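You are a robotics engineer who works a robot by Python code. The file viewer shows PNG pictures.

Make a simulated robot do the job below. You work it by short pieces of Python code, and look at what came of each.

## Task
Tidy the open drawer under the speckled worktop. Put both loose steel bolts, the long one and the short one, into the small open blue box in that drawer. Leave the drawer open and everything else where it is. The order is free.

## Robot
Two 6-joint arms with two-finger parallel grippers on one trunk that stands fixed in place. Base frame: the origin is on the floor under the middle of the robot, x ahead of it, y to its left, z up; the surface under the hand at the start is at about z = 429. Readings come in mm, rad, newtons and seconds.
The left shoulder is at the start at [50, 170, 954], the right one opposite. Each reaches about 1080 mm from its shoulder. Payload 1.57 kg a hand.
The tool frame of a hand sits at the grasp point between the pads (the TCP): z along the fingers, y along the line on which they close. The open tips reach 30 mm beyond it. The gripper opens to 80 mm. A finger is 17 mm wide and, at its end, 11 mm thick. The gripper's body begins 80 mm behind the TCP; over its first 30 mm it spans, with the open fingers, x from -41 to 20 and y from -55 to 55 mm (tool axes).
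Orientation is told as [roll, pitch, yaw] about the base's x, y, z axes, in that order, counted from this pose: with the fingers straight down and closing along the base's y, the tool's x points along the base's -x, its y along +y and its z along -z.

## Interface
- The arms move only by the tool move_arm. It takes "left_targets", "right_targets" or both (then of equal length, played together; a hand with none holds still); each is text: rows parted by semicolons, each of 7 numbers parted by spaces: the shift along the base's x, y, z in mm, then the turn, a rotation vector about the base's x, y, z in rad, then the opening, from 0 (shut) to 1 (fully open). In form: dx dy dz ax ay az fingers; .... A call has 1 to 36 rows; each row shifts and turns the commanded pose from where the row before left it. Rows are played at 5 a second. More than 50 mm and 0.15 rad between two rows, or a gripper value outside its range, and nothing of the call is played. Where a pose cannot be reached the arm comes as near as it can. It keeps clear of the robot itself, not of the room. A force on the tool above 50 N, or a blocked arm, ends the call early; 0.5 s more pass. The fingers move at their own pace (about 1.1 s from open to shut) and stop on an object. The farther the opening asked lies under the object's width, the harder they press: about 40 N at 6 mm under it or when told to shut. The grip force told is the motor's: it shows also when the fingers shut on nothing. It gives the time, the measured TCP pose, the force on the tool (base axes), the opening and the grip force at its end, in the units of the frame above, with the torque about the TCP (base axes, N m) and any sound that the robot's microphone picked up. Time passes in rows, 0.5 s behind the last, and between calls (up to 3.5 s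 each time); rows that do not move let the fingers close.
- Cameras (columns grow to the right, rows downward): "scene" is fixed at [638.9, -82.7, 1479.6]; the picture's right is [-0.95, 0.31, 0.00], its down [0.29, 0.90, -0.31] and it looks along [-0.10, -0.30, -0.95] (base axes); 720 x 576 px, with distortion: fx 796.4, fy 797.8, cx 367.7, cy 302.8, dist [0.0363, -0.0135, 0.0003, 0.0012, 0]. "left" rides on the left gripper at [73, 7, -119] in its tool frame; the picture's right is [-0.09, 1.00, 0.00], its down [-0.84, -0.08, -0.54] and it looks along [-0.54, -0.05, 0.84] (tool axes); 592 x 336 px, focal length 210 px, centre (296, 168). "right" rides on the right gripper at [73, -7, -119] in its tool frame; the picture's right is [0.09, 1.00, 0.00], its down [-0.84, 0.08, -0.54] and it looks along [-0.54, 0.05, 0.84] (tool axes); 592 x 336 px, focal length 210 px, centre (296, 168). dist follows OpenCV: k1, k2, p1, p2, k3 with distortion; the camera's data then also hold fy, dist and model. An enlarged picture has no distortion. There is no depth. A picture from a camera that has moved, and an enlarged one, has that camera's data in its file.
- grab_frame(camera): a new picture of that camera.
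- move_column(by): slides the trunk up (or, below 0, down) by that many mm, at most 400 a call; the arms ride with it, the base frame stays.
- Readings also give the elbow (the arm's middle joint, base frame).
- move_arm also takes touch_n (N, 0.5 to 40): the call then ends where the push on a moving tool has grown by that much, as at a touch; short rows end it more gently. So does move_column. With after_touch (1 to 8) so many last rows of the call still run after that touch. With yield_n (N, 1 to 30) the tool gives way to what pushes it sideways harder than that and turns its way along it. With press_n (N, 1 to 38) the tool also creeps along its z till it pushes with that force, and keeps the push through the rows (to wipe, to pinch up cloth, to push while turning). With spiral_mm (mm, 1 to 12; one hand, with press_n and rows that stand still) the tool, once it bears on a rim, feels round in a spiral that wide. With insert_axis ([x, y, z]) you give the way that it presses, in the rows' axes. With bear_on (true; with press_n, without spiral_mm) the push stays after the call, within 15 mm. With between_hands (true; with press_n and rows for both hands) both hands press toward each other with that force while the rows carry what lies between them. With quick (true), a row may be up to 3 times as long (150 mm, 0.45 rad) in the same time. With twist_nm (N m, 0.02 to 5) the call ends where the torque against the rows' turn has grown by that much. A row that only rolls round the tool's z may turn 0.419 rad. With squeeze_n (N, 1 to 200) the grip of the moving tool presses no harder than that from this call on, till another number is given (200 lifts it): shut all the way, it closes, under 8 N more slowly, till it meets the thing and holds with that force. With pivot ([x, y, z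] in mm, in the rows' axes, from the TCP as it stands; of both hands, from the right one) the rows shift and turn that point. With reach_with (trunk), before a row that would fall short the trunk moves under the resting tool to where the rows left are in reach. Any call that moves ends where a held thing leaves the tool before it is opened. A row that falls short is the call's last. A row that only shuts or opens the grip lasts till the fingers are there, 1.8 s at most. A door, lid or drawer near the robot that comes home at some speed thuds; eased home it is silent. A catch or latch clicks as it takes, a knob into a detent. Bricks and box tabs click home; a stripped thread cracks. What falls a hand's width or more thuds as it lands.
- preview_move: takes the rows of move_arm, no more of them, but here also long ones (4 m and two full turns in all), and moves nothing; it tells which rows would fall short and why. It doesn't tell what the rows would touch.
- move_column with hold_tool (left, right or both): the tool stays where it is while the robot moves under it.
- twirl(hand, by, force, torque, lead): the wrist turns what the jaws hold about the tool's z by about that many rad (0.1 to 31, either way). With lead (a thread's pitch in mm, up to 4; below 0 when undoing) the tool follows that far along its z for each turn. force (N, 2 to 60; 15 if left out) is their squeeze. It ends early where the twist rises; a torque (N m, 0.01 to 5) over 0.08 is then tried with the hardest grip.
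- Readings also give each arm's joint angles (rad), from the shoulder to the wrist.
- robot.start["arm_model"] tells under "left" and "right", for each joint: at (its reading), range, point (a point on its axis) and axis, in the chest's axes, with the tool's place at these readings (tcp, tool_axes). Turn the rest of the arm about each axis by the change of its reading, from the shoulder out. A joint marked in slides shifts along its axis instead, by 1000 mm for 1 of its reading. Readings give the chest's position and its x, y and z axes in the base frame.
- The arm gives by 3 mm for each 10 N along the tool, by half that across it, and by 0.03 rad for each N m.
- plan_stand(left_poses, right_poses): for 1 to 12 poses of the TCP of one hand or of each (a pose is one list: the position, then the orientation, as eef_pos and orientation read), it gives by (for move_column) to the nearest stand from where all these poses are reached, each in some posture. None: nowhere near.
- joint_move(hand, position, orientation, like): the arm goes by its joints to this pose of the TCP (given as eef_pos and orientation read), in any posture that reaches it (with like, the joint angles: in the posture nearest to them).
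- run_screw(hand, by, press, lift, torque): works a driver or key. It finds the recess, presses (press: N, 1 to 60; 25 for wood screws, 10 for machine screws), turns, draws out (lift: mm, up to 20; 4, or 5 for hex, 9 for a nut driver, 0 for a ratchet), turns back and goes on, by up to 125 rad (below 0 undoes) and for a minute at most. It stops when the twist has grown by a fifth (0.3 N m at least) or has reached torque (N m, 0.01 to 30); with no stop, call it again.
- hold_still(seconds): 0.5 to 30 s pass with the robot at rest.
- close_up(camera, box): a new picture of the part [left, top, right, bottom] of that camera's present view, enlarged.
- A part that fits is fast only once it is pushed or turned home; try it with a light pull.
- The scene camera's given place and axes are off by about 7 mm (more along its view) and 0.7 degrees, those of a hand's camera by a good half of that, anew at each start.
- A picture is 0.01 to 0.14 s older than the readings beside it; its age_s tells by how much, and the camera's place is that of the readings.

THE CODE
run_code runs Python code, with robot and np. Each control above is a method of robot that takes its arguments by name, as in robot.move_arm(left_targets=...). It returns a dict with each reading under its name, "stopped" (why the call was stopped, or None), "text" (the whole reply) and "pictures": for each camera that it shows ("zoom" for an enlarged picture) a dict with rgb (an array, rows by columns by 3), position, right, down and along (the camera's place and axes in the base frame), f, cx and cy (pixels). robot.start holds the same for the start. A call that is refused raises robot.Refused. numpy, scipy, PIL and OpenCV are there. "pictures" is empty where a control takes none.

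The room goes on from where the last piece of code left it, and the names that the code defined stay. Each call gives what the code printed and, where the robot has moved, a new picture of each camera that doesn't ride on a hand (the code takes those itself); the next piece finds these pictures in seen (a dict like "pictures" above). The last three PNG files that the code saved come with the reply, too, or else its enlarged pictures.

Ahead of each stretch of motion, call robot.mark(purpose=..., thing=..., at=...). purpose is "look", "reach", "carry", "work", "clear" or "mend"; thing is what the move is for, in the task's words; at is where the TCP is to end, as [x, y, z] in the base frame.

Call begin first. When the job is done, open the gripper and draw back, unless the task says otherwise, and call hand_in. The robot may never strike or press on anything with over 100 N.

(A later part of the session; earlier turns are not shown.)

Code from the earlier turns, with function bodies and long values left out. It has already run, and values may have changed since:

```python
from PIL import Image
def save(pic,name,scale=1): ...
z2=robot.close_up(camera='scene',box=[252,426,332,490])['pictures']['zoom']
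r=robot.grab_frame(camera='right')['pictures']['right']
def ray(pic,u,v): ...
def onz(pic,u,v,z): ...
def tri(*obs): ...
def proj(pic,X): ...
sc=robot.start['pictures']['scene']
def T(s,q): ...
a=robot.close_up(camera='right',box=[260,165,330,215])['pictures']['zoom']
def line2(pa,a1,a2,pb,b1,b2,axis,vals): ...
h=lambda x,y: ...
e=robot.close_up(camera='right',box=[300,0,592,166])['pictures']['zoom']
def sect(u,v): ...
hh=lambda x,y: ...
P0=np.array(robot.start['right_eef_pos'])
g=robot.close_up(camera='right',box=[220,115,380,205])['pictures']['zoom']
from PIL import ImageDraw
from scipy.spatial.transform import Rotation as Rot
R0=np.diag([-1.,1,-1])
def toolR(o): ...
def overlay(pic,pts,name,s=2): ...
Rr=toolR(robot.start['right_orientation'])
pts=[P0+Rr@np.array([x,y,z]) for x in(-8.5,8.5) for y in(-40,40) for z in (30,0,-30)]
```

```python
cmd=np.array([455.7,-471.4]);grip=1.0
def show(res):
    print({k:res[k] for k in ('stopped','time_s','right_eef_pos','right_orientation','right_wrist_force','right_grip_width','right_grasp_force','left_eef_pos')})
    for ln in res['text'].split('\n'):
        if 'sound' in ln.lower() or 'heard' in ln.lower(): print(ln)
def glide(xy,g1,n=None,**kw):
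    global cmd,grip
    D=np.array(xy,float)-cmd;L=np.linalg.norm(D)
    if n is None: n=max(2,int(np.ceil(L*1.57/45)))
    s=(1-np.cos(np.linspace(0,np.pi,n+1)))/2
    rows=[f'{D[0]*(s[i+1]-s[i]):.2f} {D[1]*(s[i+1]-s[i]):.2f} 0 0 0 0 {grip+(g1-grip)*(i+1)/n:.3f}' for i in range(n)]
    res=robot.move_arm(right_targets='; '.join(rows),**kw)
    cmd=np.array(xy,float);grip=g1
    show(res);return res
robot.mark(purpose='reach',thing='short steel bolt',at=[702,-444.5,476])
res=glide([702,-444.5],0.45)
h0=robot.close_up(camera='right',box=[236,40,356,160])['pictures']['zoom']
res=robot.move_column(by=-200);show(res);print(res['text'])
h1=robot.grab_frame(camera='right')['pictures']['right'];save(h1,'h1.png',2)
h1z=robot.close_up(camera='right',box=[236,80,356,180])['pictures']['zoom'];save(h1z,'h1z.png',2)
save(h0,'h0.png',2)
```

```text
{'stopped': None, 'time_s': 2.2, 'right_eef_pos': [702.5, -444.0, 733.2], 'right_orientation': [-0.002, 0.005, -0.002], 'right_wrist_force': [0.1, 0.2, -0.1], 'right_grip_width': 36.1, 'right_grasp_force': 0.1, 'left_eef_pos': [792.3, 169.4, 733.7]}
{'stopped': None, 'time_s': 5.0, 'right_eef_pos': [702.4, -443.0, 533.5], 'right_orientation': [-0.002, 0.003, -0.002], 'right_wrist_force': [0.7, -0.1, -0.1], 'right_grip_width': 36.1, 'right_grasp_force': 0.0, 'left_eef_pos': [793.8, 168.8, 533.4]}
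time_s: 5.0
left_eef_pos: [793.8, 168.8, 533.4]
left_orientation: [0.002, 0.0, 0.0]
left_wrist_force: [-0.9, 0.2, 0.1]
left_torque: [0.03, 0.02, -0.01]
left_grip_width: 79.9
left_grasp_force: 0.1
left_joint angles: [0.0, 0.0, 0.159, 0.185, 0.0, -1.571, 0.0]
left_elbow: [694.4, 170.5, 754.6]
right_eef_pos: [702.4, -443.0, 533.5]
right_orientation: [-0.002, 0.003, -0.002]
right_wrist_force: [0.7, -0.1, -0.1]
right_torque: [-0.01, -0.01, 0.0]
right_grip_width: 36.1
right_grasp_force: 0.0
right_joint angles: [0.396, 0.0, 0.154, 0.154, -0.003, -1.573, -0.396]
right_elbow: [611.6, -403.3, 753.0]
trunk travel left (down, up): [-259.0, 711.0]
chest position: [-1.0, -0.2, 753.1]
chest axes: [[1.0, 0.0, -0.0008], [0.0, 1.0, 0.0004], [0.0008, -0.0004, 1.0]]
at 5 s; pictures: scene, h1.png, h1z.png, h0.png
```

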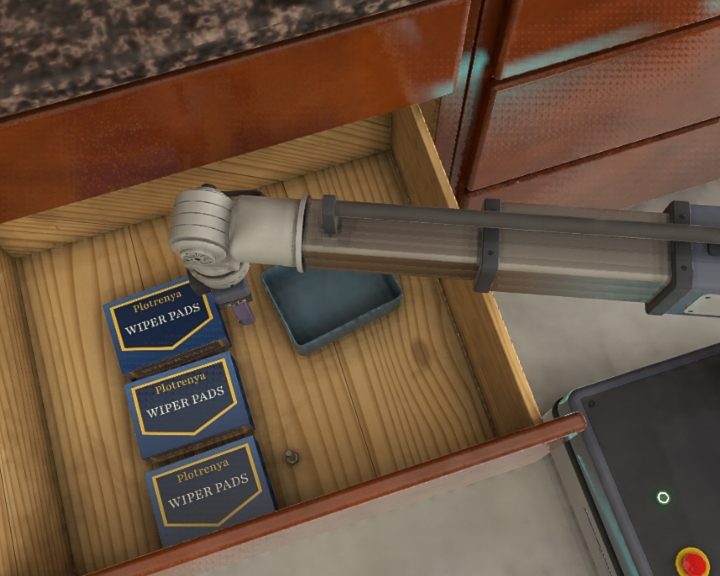

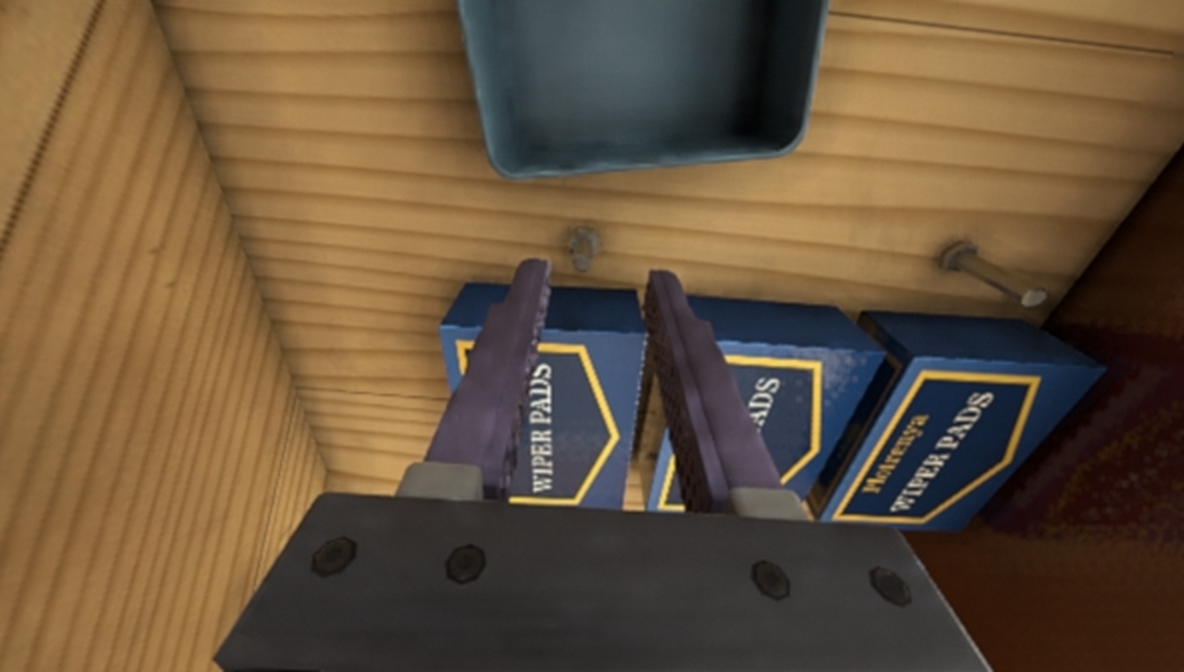

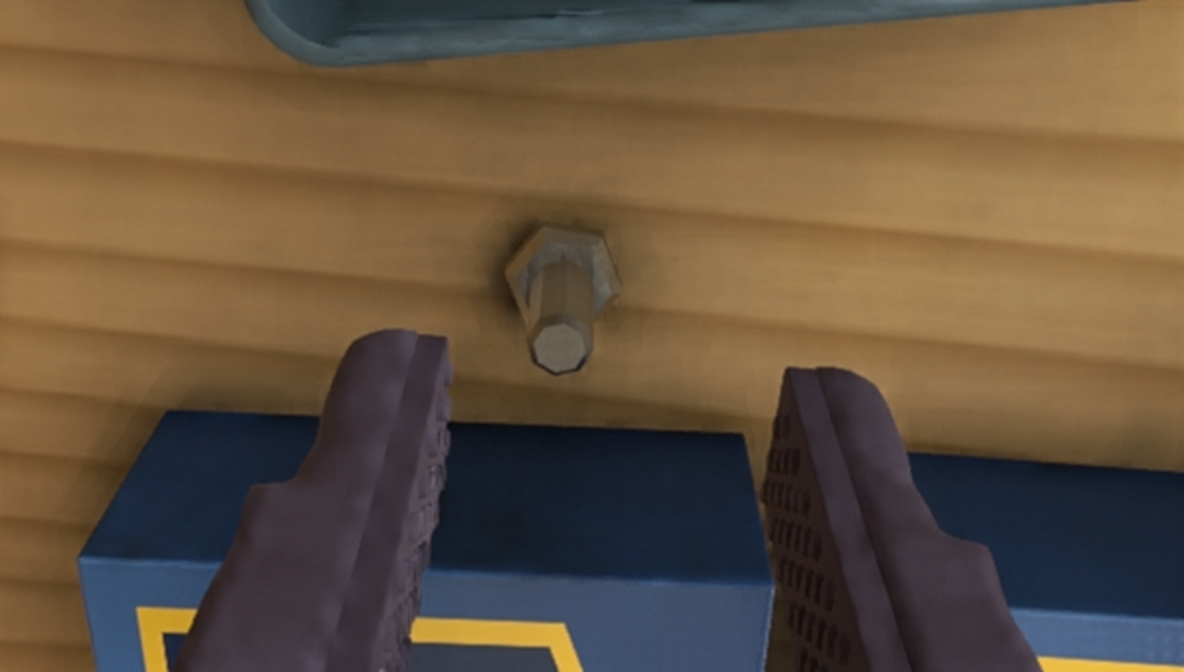

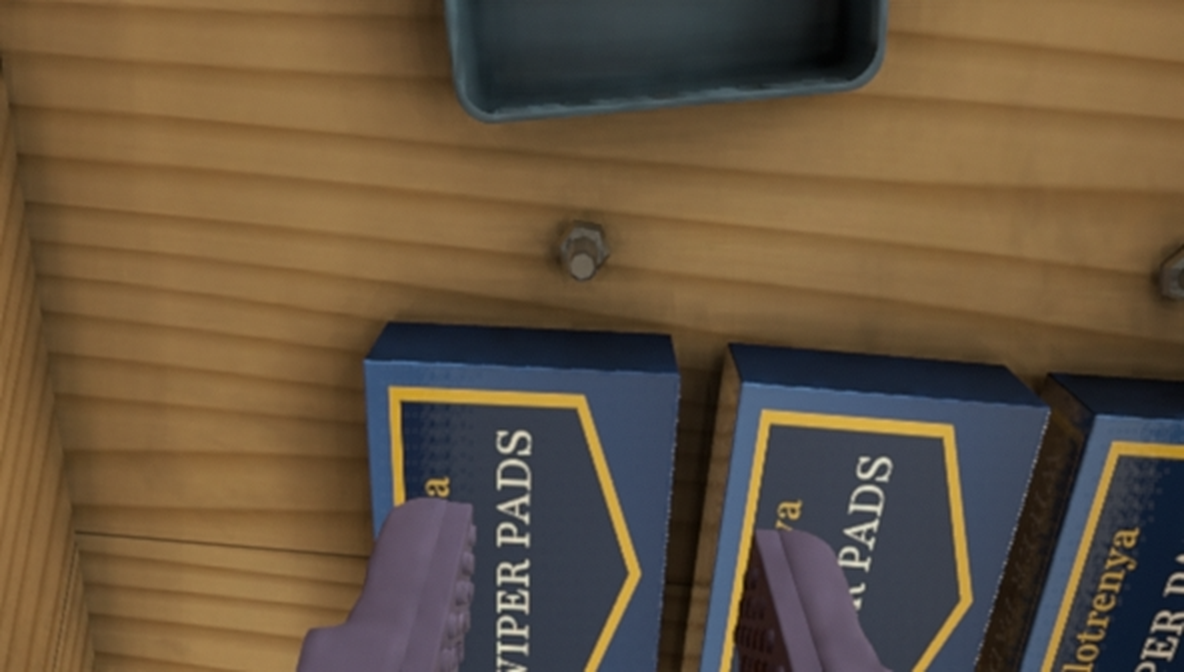

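```python
print('tip',tri((a,*hh(612,406)),(h0,*hh(582,265)),(h1z,*hh(560,347))))
print('head top',tri((a,*hh(612,314)),(h0,*hh(583,251)),(h1z,*hh(563,284))))
print('carton top corner',tri((a,*hh(230,578)),(h0,*hh(365,359)),(h1z,*hh(79,557))))
print('carton bottom corner',tri((a,*hh(257,403)),(h0,*hh(388,323)),(h1z,*hh(166,411))))
print('box rim corner',tri((a,*hh(425,272)),(h0,*hh(472,116)),(h1z,*hh(280,55))))
Pn=np.array(res['right_eef_pos']);Rn=toolR(res['right_orientation'])
for x in (8.5,-8.5):
    print([((proj(h1z,Pn+Rn@np.array([x,y,30]))+.5)*2).round() for y in (-20,20)])
k=robot.close_up(camera='right',box=[450,105,550,165])['pictures']['zoom'];save(k,'k.png',2)
m=robot.close_up(camera='scene',box=[420,180,580,308])['pictures']['zoom'];save(m,'m.png',1.5)
m2=robot.close_up(camera='scene',box=[150,170,330,340])['pictures']['zoom'];save(m2,'m2.png',1.5)
```

```text
tip (array([ 708.6, -447.1,  464.2]), [0.6, 0.6, 0.4])
head top (array([ 709.6, -447. ,  436.4]), [0.7, 0.6, 0.5])
carton top corner (array([ 739. , -512.5,  482.3]), [0.6, 0.6, 0.6])
carton bottom corner (array([ 740. , -512.7,  433.1]), [0.6, 0.7, 0.9])
box rim corner (array([ 667.9, -481.9,  482.3]), [0.6, 0.3, 0.4])
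[array([424., 353.]), array([775., 384.])]
[array([420., 486.]), array([752., 513.])]
at 5 s; pictures: k.png, m.png, m2.png
```

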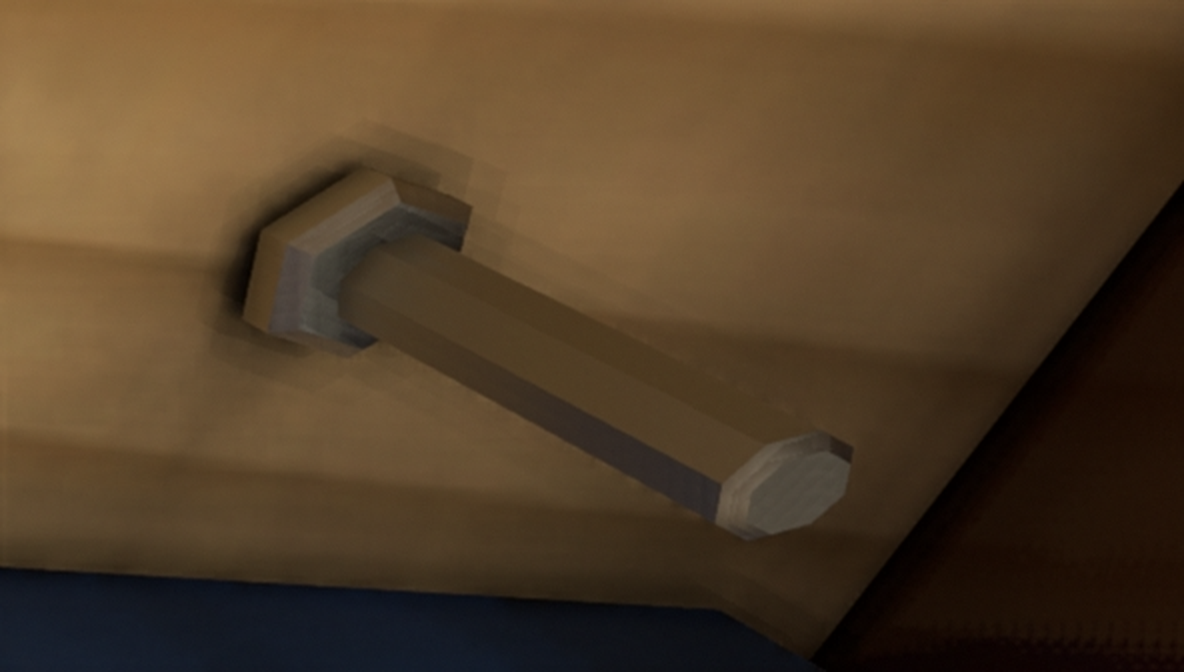

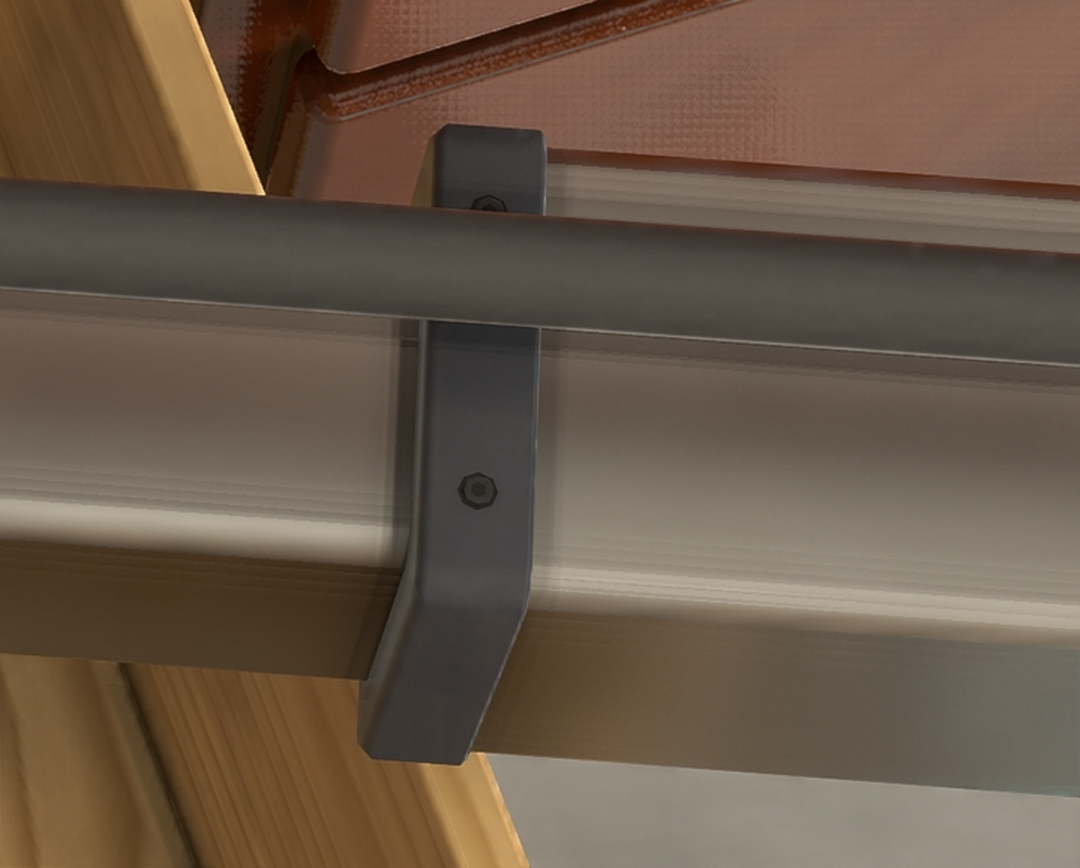

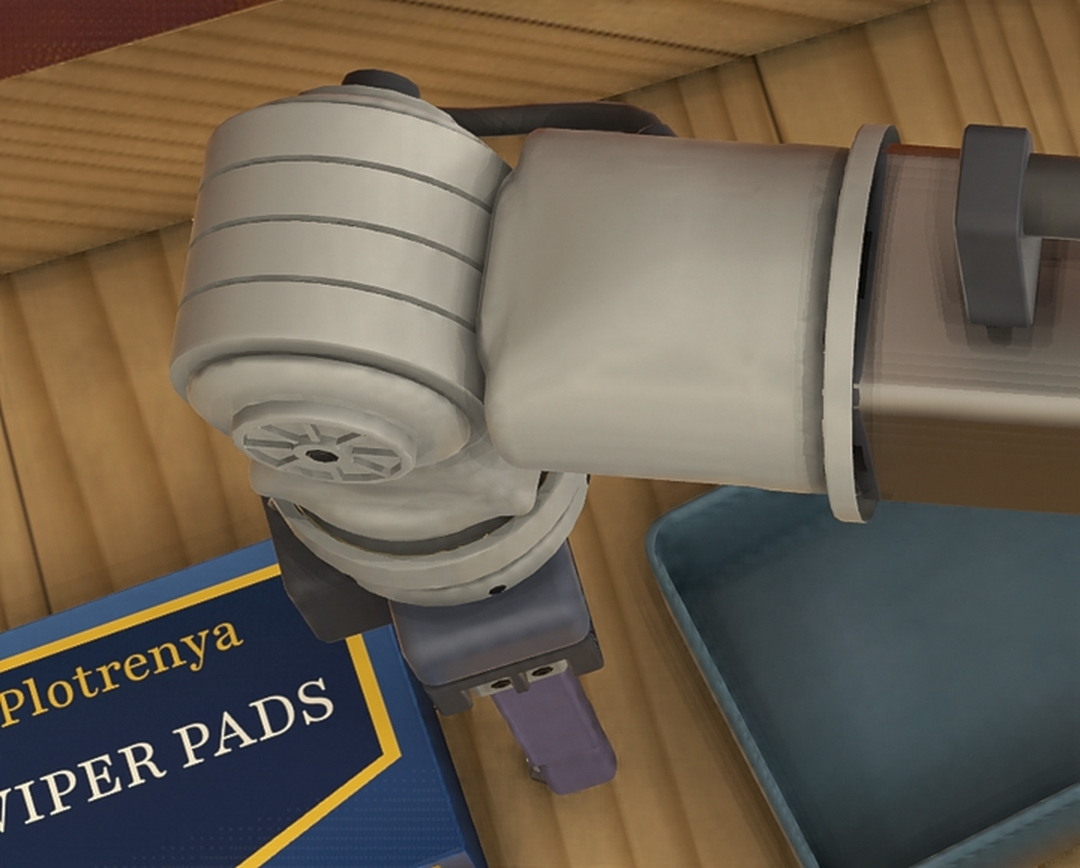

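```python
def ony(pic,u,v,y):
    o,dd=ray(pic,u,v);return o+dd*(y-o[1])/dd[1]
print('front inner @floor',onz(e,*hh(592,450),431),onz(e,*hh(490,665),431), onz(h1,*hh(1184,143),431), onz(h1,*hh(1045,322),431))
for y in (-158,-163,-168):
    print(y,'side top',ony(e,*hh(1180,453),y),ony(e,*hh(1165,497),y), 'front top', ony(r,*hh(1184,335),y), ony(r,*hh(940,580),y))
# scene offset from finger tip / wrist hub
print('finger tip in scene',onz(m2,585/1.5,786/1.5,503.5),'expected about',Pn+Rn@np.array([0,28,30]))
print('carton corner scene',onz(sc,*h(408,541),482.3))
# long bolt
o,dd=ray(k,*hh(797,492))
for z in (480,485,490,495): print(z,onz(k,*hh(797,492),z),onz(z2,329,243,z))
print('long head top',onz(k,*hh(385,285),436.4))
# arm section here
q=res['right_joint angles'][0];ax=np.array([np.cos(q),-np.sin(q),0]);n=np.array([np.sin(q),np.cos(q),0]);O=np.array(res['right_elbow'])
for nm,u,v in [('bracket low near',415,764),('bracket top near',470,597),('bracket top far',490,128),('tube2 low',800,775),('tube2 top near',800,600),('tube2 top far',800,165)]:
    o,dd=ray(m,u/1.5,v/1.5);out=[]
    for zz in (-40,-30,30,40):
        X=o+dd*(O[2]+zz-o[2])/dd[2]-O;out.append((zz,round(float(X@n),1)))
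    print(nm,out)
```

```text
front inner @floor [ 487.31 -161.88  431.  ] [ 614.93 -160.59  431.  ] [ 633.47 -162.74  431.  ] [ 734.2  -162.21  431.  ]
-158 side top [ 423.7  -158.    632.38] [ 434.26 -158.    636.6 ] front top [ 471.59 -158.    667.61] [ 712.08 -158.    669.96]
-163 side top [ 423.05 -163.    635.83] [ 433.45 -163.    639.98] front top [ 470.19 -163.    670.51] [ 706.92 -163.    672.82]
-168 side top [ 422.4  -168.    639.27] [ 432.64 -168.    643.36] front top [ 468.8 -168.   673.4] [ 701.77 -168.    675.68]
finger tip in scene [ 692.76 -410.23  503.5 ] expected about [ 702.37 -415.06  503.44]
carton corner scene [ 731.73 -508.22  482.3 ]
480 [ 699.34 -238.19  480.  ] [ 690.94 -241.74  480.  ]
485 [ 697.31 -244.35  485.  ] [ 690.68 -240.95  485.  ]
490 [ 695.27 -250.51  490.  ] [ 690.42 -240.15  490.  ]
495 [ 693.24 -256.67  495.  ] [ 690.15 -239.36  495.  ]
long head top [ 699.38 -239.56  436.4 ]
bracket low near [(-40, 32.8), (-30, 36.3), (30, 57.7), (40, 61.3)]
bracket top near [(-40, 5.2), (-30, 9.2), (30, 32.7), (40, 36.7)]
bracket top far [(-40, -73.4), (-30, -68.5), (30, -38.7), (40, -33.8)]
tube2 low [(-40, 29.7), (-30, 33.3), (30, 54.9), (40, 58.5)]
tube2 top near [(-40, 1.5), (-30, 5.5), (30, 29.4), (40, 33.3)]
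tube2 top far [(-40, -71.1), (-30, -66.2), (30, -36.6), (40, -31.7)]
at 5 s; pictures: none, as the robot has not moved
```

```python
robot.mark(purpose='reach',thing='short steel bolt',at=[710,-448.3,474])
res=glide(cmd+np.array([7.6,-5.3]),0.45,n=2)
res=robot.move_column(by=474-res['right_eef_pos'][2]);show(res)
h2=robot.close_up(camera='right',box=[236,105,356,175])['pictures']['zoom'];save(h2,'h2.png',2)
Pn=np.array(res['right_eef_pos']);Rn=toolR(res['right_orientation'])
```

```text
{'stopped': None, 'time_s': 5.9, 'right_eef_pos': [710.8, -449.6, 533.2], 'right_orientation': [-0.002, 0.003, -0.002], 'right_wrist_force': [-0.7, 0.2, -0.4], 'right_grip_width': 36.1, 'right_grasp_force': 0.1, 'left_eef_pos': [793.8, 168.8, 533.3]}
{'stopped': None, 'time_s': 7.2, 'right_eef_pos': [710.3, -450.4, 473.5], 'right_orientation': [-0.002, 0.003, -0.002], 'right_wrist_force': [0.1, 0.9, -0.4], 'right_grip_width': 36.1, 'right_grasp_force': 0.1, 'left_eef_pos': [792.7, 168.5, 473.5]}
at 7 s; pictures: scene, h2.png
```

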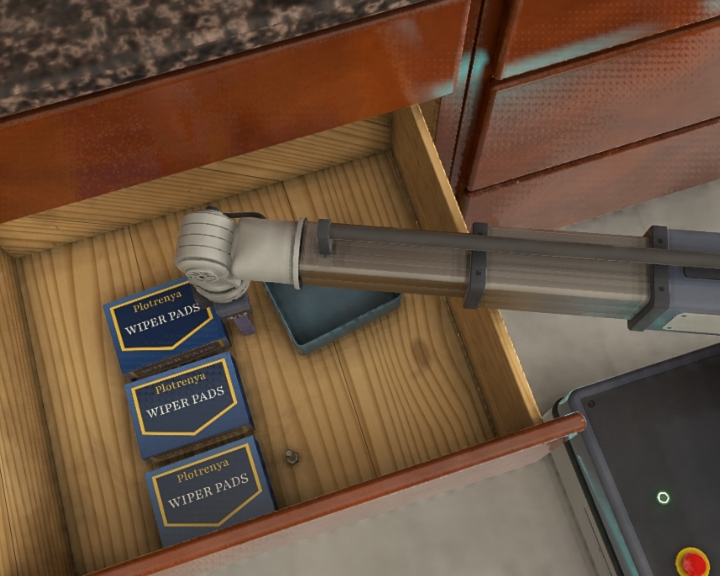

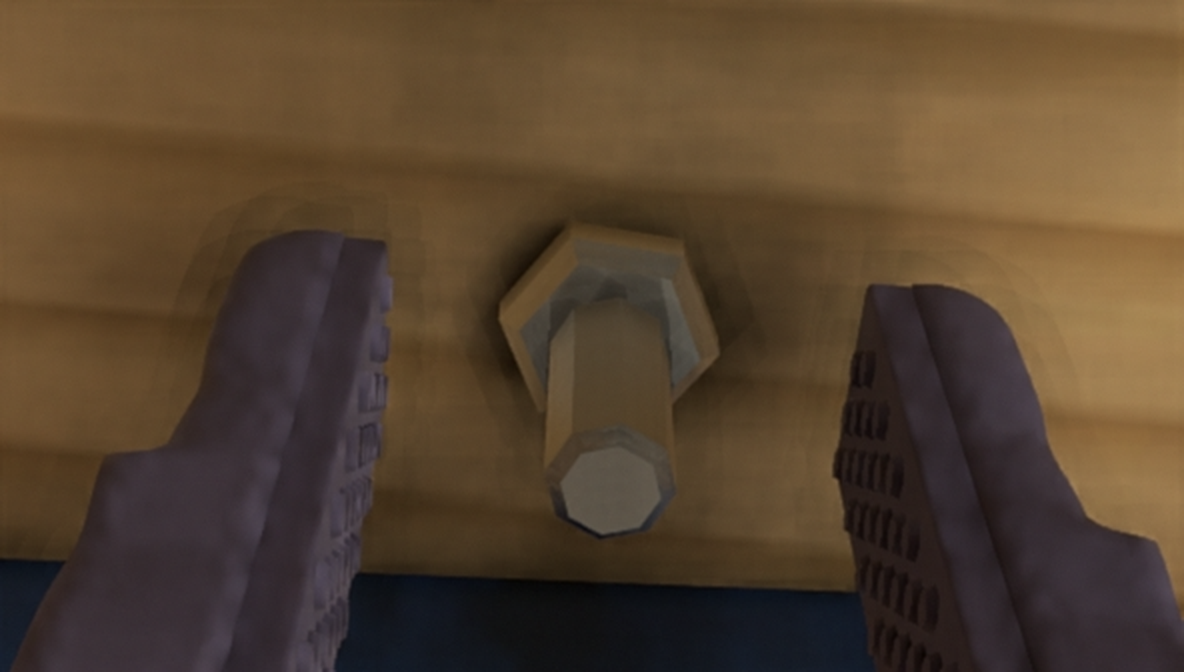

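```python
off=np.array([9,-4.5,0])
cs=[onz(sc,*h(*s),482)+off for s in [(603,700),(521,548),(724,447),(807,592)]]
print(np.round(cs),np.mean(cs,0))
res=robot.move_arm(right_targets='0 0 0 0 0 0 0',squeeze_n=20);grip=0.0;show(res)
zpick=res['right_eef_pos'][2]
if 5<res['right_grip_width']<13:
    robot.mark(purpose='carry',thing='short steel bolt',at=[608,-440,477.5])
    res=robot.move_column(by=72);show(res)
h3=robot.close_up(camera='right',box=[236,105,356,175])['pictures']['zoom'];save(h3,'h3.png',2)
```

```text
[[ 648. -368.  482.]
 [ 670. -485.  482.]
 [ 519. -513.  482.]
 [ 498. -397.  482.]] [ 583.87 -440.61  482.  ]
{'stopped': None, 'time_s': 9.0, 'right_eef_pos': [710.1, -450.4, 473.4], 'right_orientation': [-0.002, 0.001, -0.001], 'right_wrist_force': [0.0, -0.1, -0.5], 'right_grip_width': 8.4, 'right_grasp_force': 26.9, 'left_eef_pos': [792.8, 168.6, 473.5]}
{'stopped': None, 'time_s': 10.4, 'right_eef_pos': [708.9, -450.1, 544.8], 'right_orientation': [-0.002, 0.001, -0.001], 'right_wrist_force': [0.6, 0.2, -1.3], 'right_grip_width': 8.4, 'right_grasp_force': 26.6, 'left_eef_pos': [792.3, 169.5, 544.1]}
at 10 s; pictures: scene, h3.png
```

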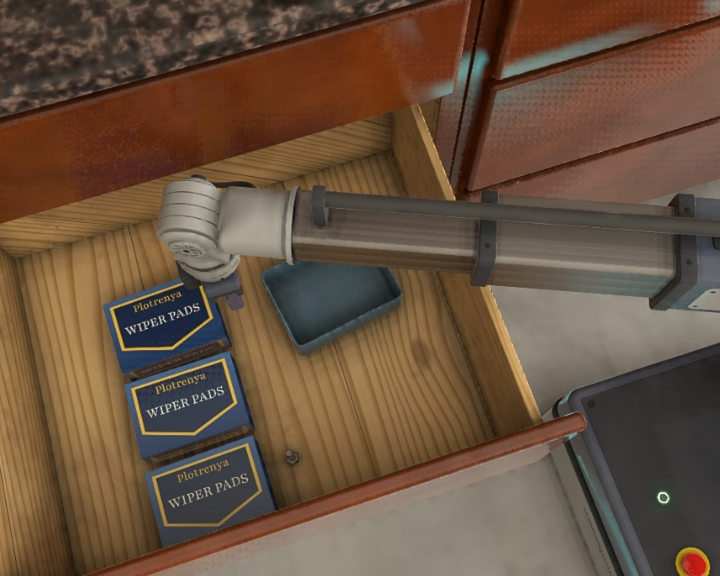

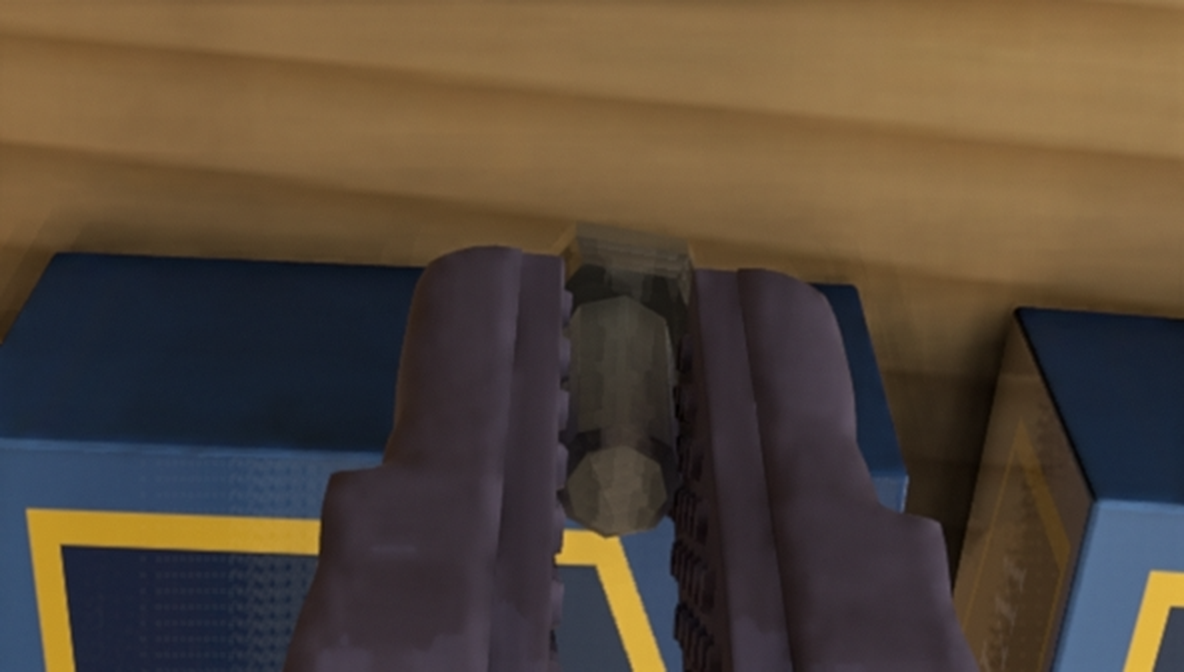

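```python
res=glide([608,-440],0.0)
res=robot.move_column(by=zpick+4-res['right_eef_pos'][2]);show(res)
h4=robot.grab_frame(camera='right')['pictures']['right'];save(h4,'h4.png',2)
h4z=robot.close_up(camera='right',box=[236,105,356,175])['pictures']['zoom'];save(h4z,'h4z.png',2)
```

```text
{'stopped': None, 'time_s': 11.9, 'right_eef_pos': [605.9, -439.9, 546.7], 'right_orientation': [-0.002, 0.001, -0.001], 'right_wrist_force': [0.8, -0.7, -0.8], 'right_grip_width': 8.4, 'right_grasp_force': 26.7, 'left_eef_pos': [792.3, 169.5, 544.2]}
{'stopped': None, 'time_s': 13.2, 'right_eef_pos': [606.8, -439.4, 477.3], 'right_orientation': [-0.002, 0.001, -0.001], 'right_wrist_force': [0.5, 0.5, -0.2], 'right_grip_width': 8.4, 'right_grasp_force': 26.6, 'left_eef_pos': [794.7, 170.3, 477.5]}
at 13 s; pictures: scene, h4.png, h4z.png
```

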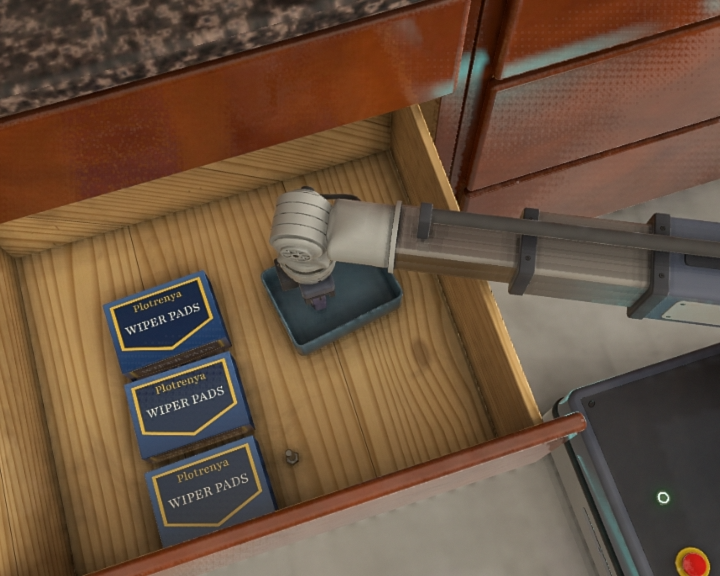

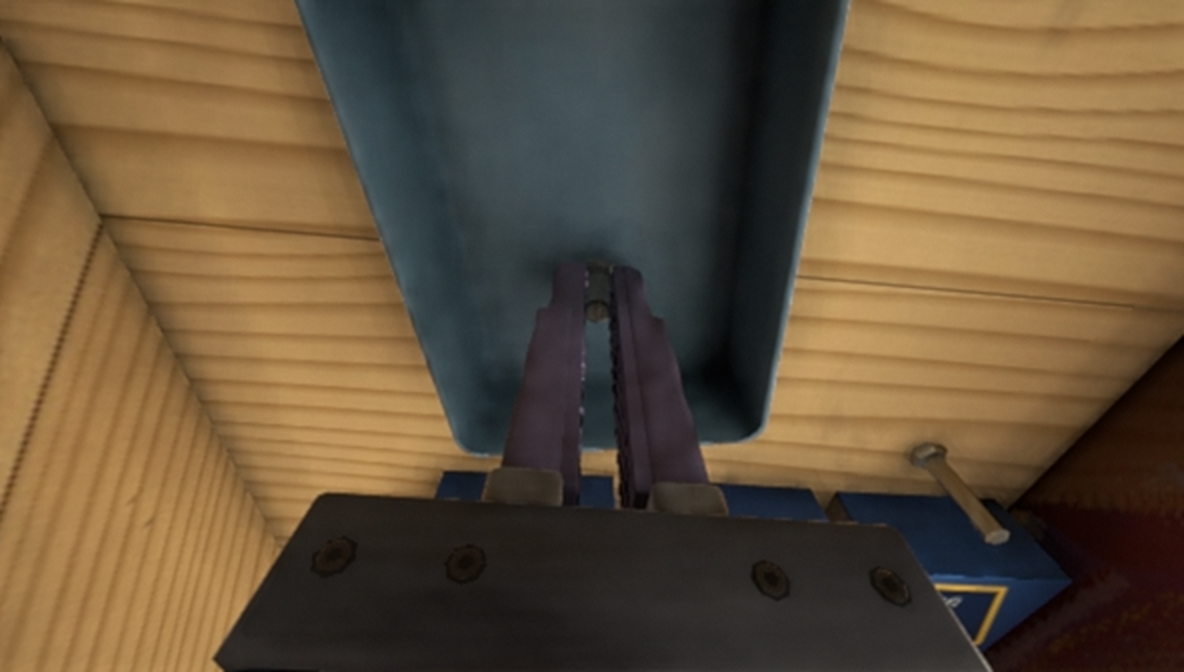

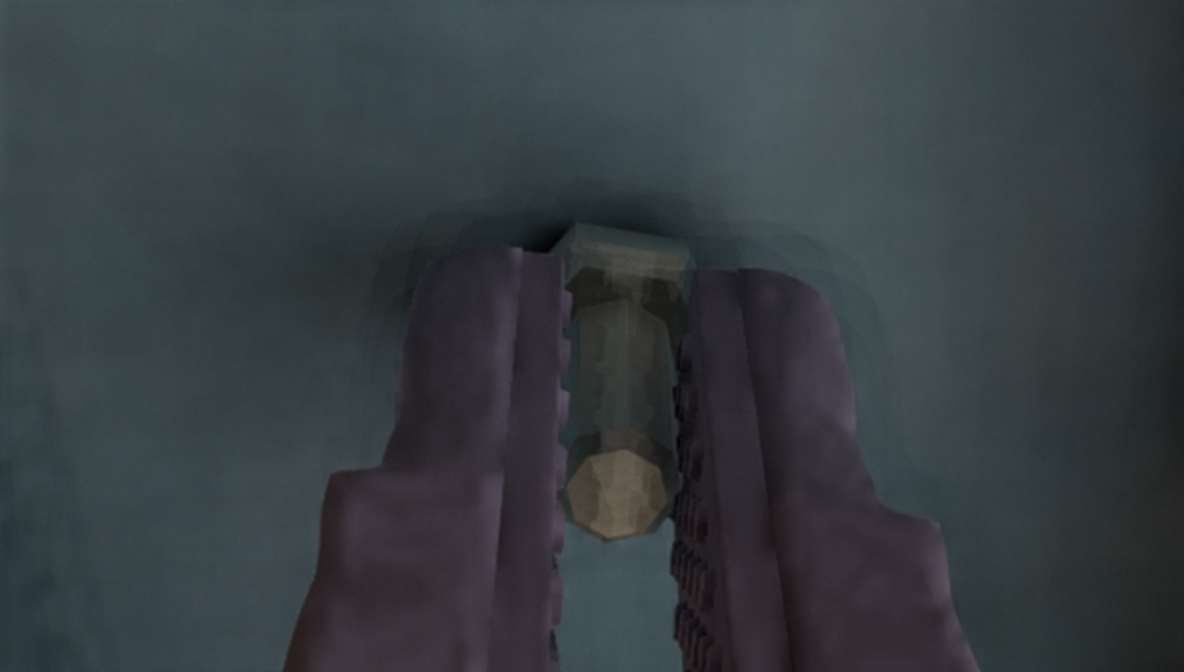

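```python
k2=robot.close_up(camera='right',box=[430,215,530,280])['pictures']['zoom'];save(k2,'k2.png',2)
robot.mark(purpose='clear',thing='short steel bolt',at=[607,-439.5,532])
res=robot.move_arm(right_targets='0 0 0 0 0 0 0.42');grip=0.42;show(res)
res=robot.move_column(by=55);show(res)
h5=robot.grab_frame(camera='right')['pictures']['right'];save(h5,'h5.png',2)
```

```text
{'stopped': None, 'time_s': 14.1, 'right_eef_pos': [607.2, -439.6, 477.5], 'right_orientation': [-0.002, 0.001, -0.001], 'right_wrist_force': [0.1, 1.1, -0.3], 'right_grip_width': 33.5, 'right_grasp_force': 0.1, 'left_eef_pos': [792.8, 170.9, 477.6]}
{'stopped': None, 'time_s': 15.4, 'right_eef_pos': [608.4, -440.7, 533.2], 'right_orientation': [-0.002, 0.001, -0.001], 'right_wrist_force': [-0.4, 0.1, 0.5], 'right_grip_width': 33.5, 'right_grasp_force': 0.1, 'left_eef_pos': [793.0, 170.4, 531.4]}
at 15 s; pictures: scene, k2.png, h5.png
```

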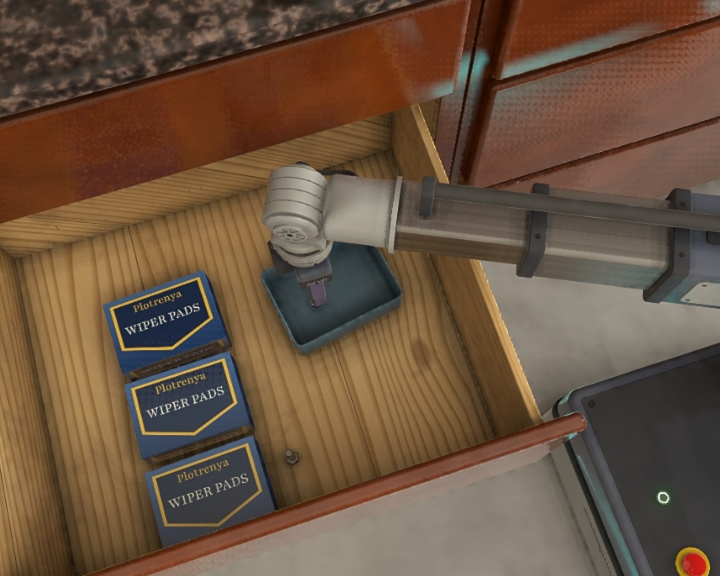

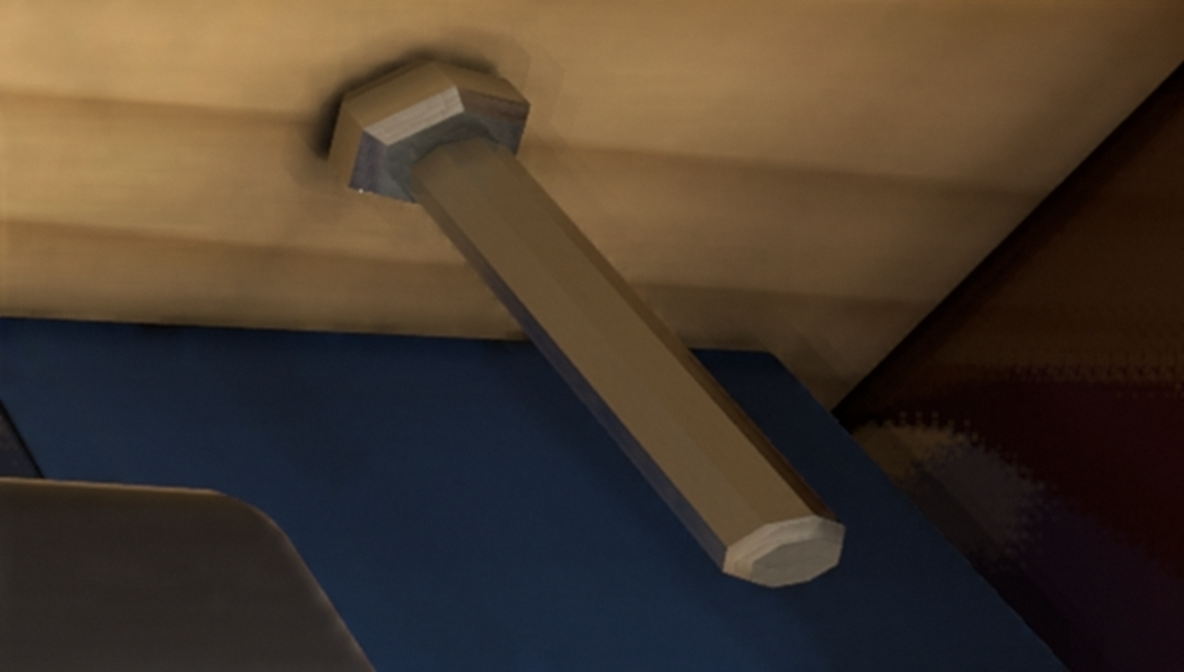

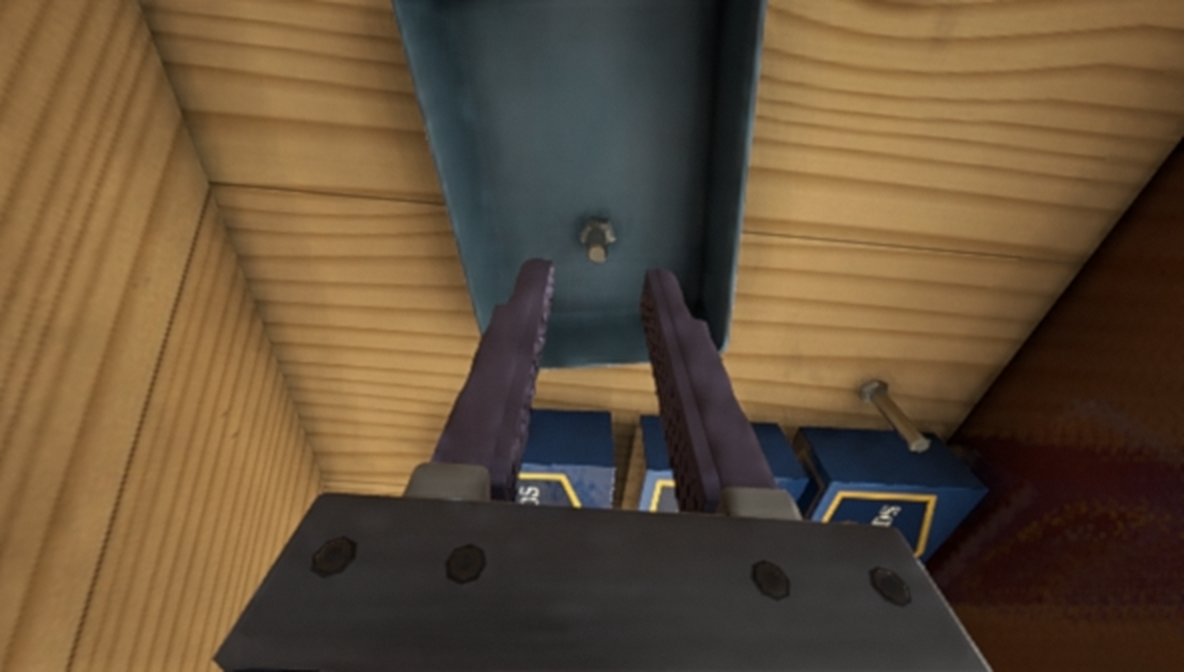

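```python
print('tip',tri((k,*hh(797,492)),(k2,*hh(795,561)),(h5,*hh(920,445))))
print('head',tri((k,*hh(385,285)),(k2,*hh(458,170)),(h5,*hh(876,393))))
robot.mark(purpose='reach',thing='long steel bolt',at=[700,-244,495])
res=glide([700,-244],0.45)
h6=robot.close_up(camera='right',box=[236,95,356,165])['pictures']['zoom'];save(h6,'h6.png',2)
h6f=robot.grab_frame(camera='right')['pictures']['right'];save(h6f,'h6f.png',2)
```

```text
tip (array([ 696.5, -245.8,  485.9]), [0.5, 0.7, 1.1])
head (array([ 696.9, -245.1,  441.6]), [0.7, 1.3, 1.9])
{'stopped': None, 'time_s': 18.1, 'right_eef_pos': [699.6, -242.7, 531.5], 'right_orientation': [-0.006, 0.0, -0.004], 'right_wrist_force': [0.5, -0.3, -0.7], 'right_grip_width': 48.7, 'right_grasp_force': 2.0, 'left_eef_pos': [793.0, 170.6, 531.3]}
at 18 s; pictures: scene, h6.png, h6f.png
```

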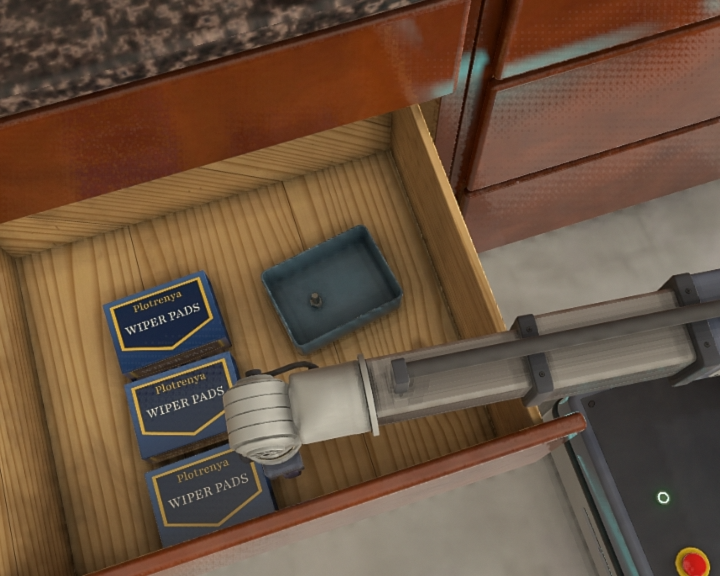

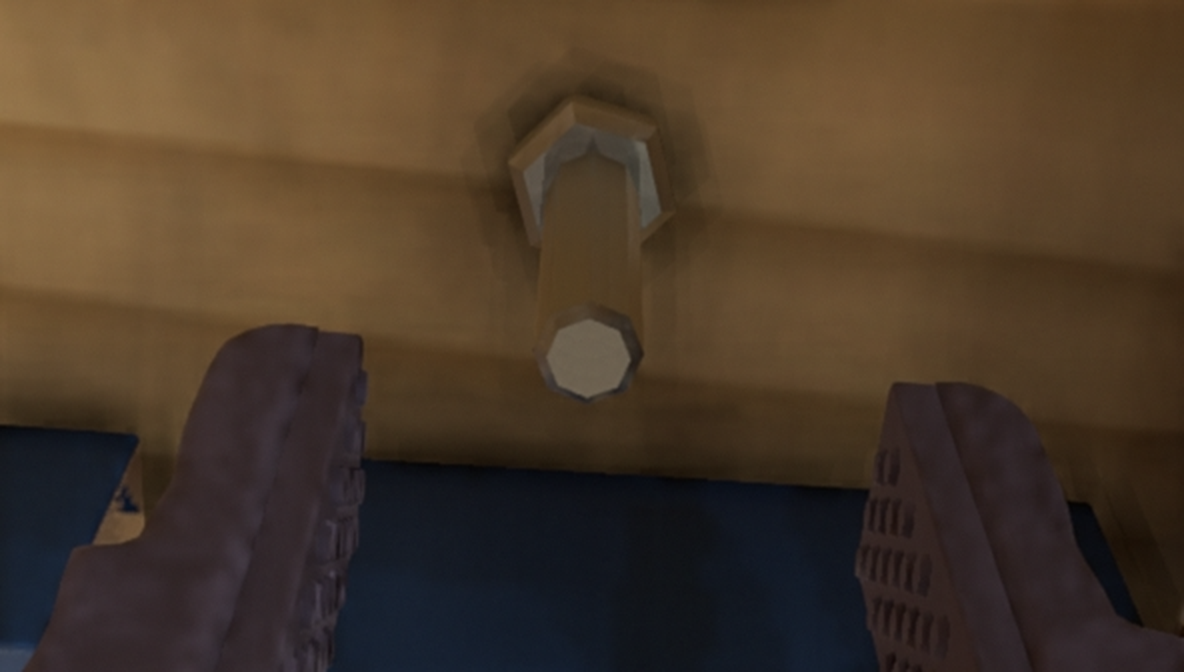

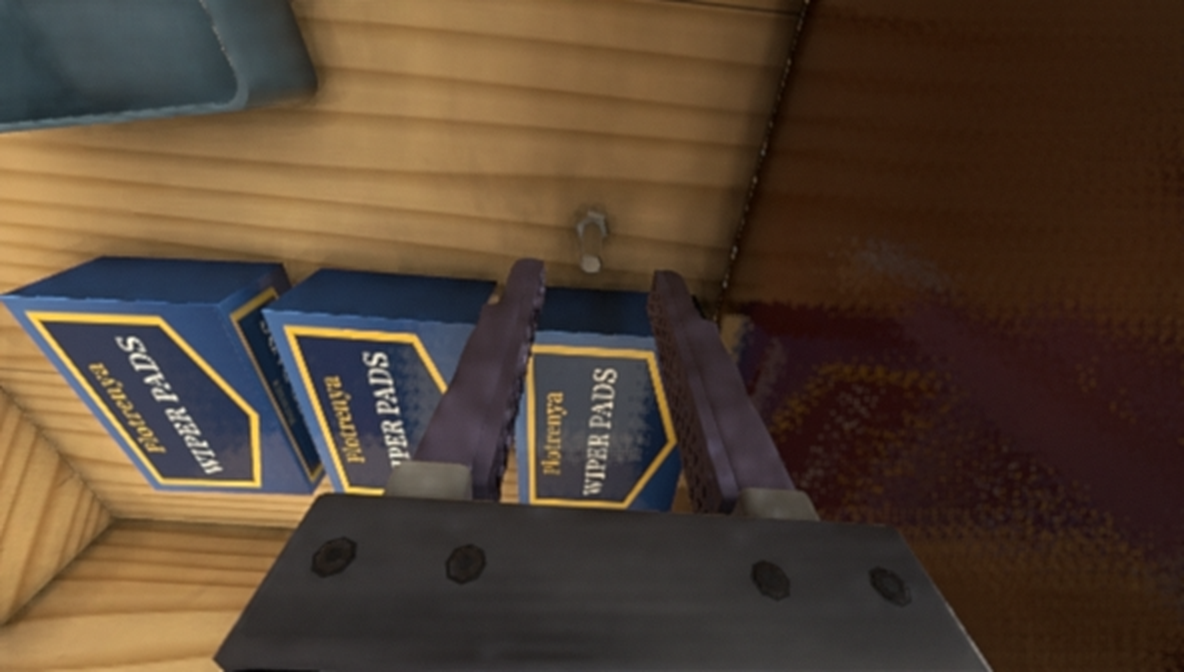

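```python
print('ref bolt1 tip',onz(h2,*hh(610,490),464.2),'tcp',Pn)
print('tip',tri((k,*hh(797,492)),(k2,*hh(795,561)),(h6,*hh(588,359))),onz(h6,*hh(588,359),485))
print('head',onz(h6,*hh(592,188),436.4))
print(res['right_eef_pos'])
```

```text
ref bolt1 tip [ 708.88 -448.18  464.2 ] tcp [ 710.3 -450.4  473.5]
tip (array([ 698.1, -243.4,  484.9]), [0.8, 0.5, 0.4]) [ 698.39 -243.09  485.  ]
head [ 699.12 -242.89  436.4 ]
[699.6, -242.7, 531.5]
at 18 s; pictures: none, as the robot has not moved
```

```python
res=robot.move_column(by=495-res['right_eef_pos'][2]);show(res)
h7=robot.close_up(camera='right',box=[236,105,356,175])['pictures']['zoom'];save(h7,'h7.png',2)
```

```text
{'stopped': None, 'time_s': 19.5, 'right_eef_pos': [700.1, -244.8, 495.6], 'right_orientation': [-0.004, 0.001, -0.004], 'right_wrist_force': [-0.2, 0.3, 0.7], 'right_grip_width': 36.2, 'right_grasp_force': 0.0, 'left_eef_pos': [792.2, 170.0, 495.6]}
at 20 s; pictures: scene, h7.png
```

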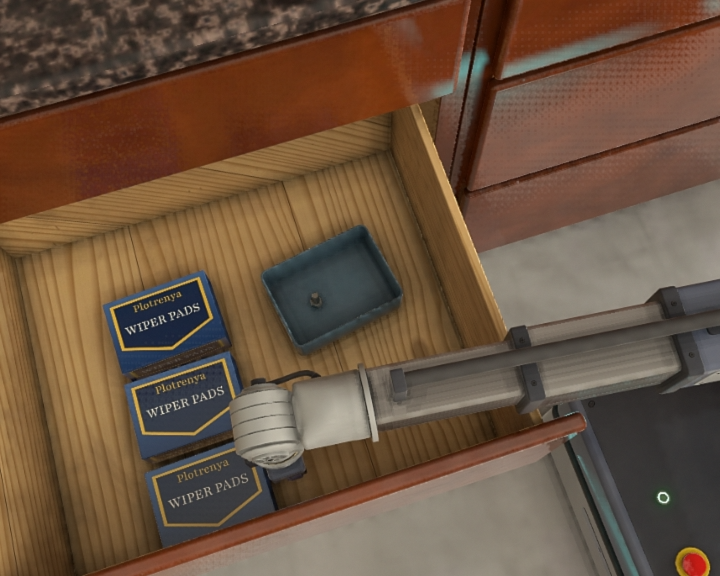

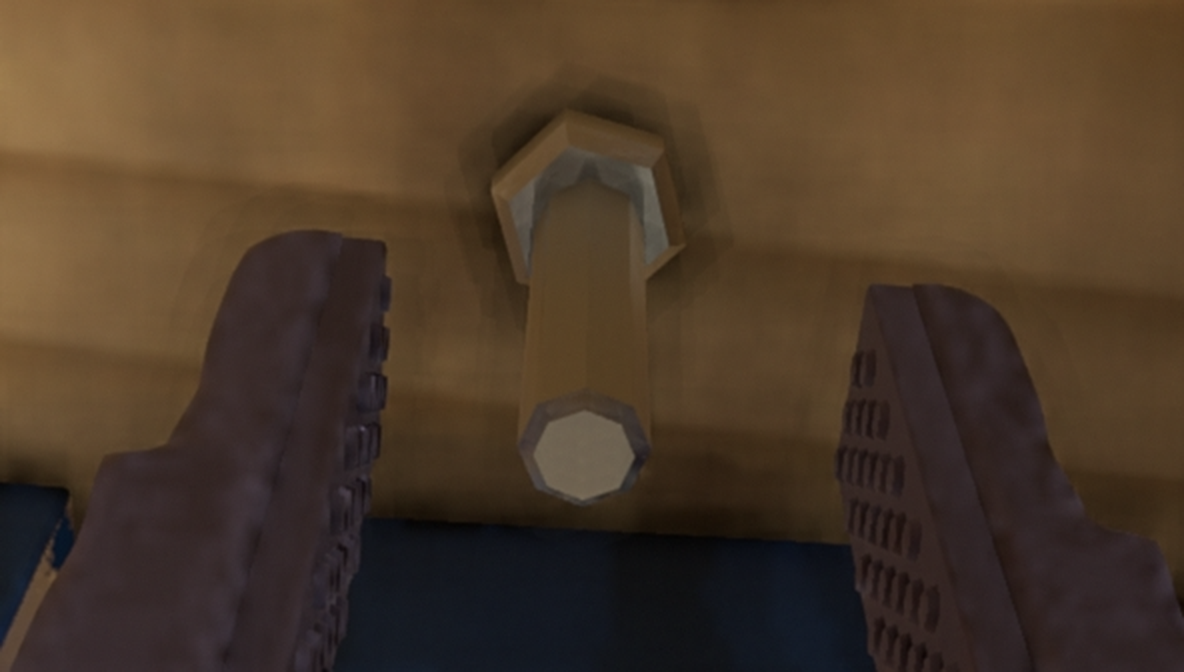

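```python
res=robot.move_arm(right_targets='-1.5 -2 0 0 0 0 0.35; 0 0 0 0 0 0 0',squeeze_n=20);grip=0.0;cmd=cmd+np.array([-1.5,-2]);show(res)
zpick=res['right_eef_pos'][2]
if 5<res['right_grip_width']<13:
    robot.mark(purpose='carry',thing='long steel bolt',at=[566,-440,499])
    res=robot.move_column(by=72);show(res)
h8=robot.close_up(camera='right',box=[236,105,356,175])['pictures']['zoom'];save(h8,'h8.png',2)
```

```text
{'stopped': None, 'time_s': 21.1, 'right_eef_pos': [697.5, -245.9, 495.8], 'right_orientation': [-0.004, 0.005, -0.003], 'right_wrist_force': [0.4, 1.0, -0.6], 'right_grip_width': 8.8, 'right_grasp_force': 25.4, 'left_eef_pos': [792.2, 169.9, 495.6]}
{'stopped': None, 'time_s': 22.5, 'right_eef_pos': [698.2, -244.9, 567.8], 'right_orientation': [-0.004, 0.005, -0.003], 'right_wrist_force': [-0.4, 0.2, -0.6], 'right_grip_width': 8.7, 'right_grasp_force': 25.5, 'left_eef_pos': [792.7, 169.5, 566.9]}
at 23 s; pictures: scene, h8.png
```

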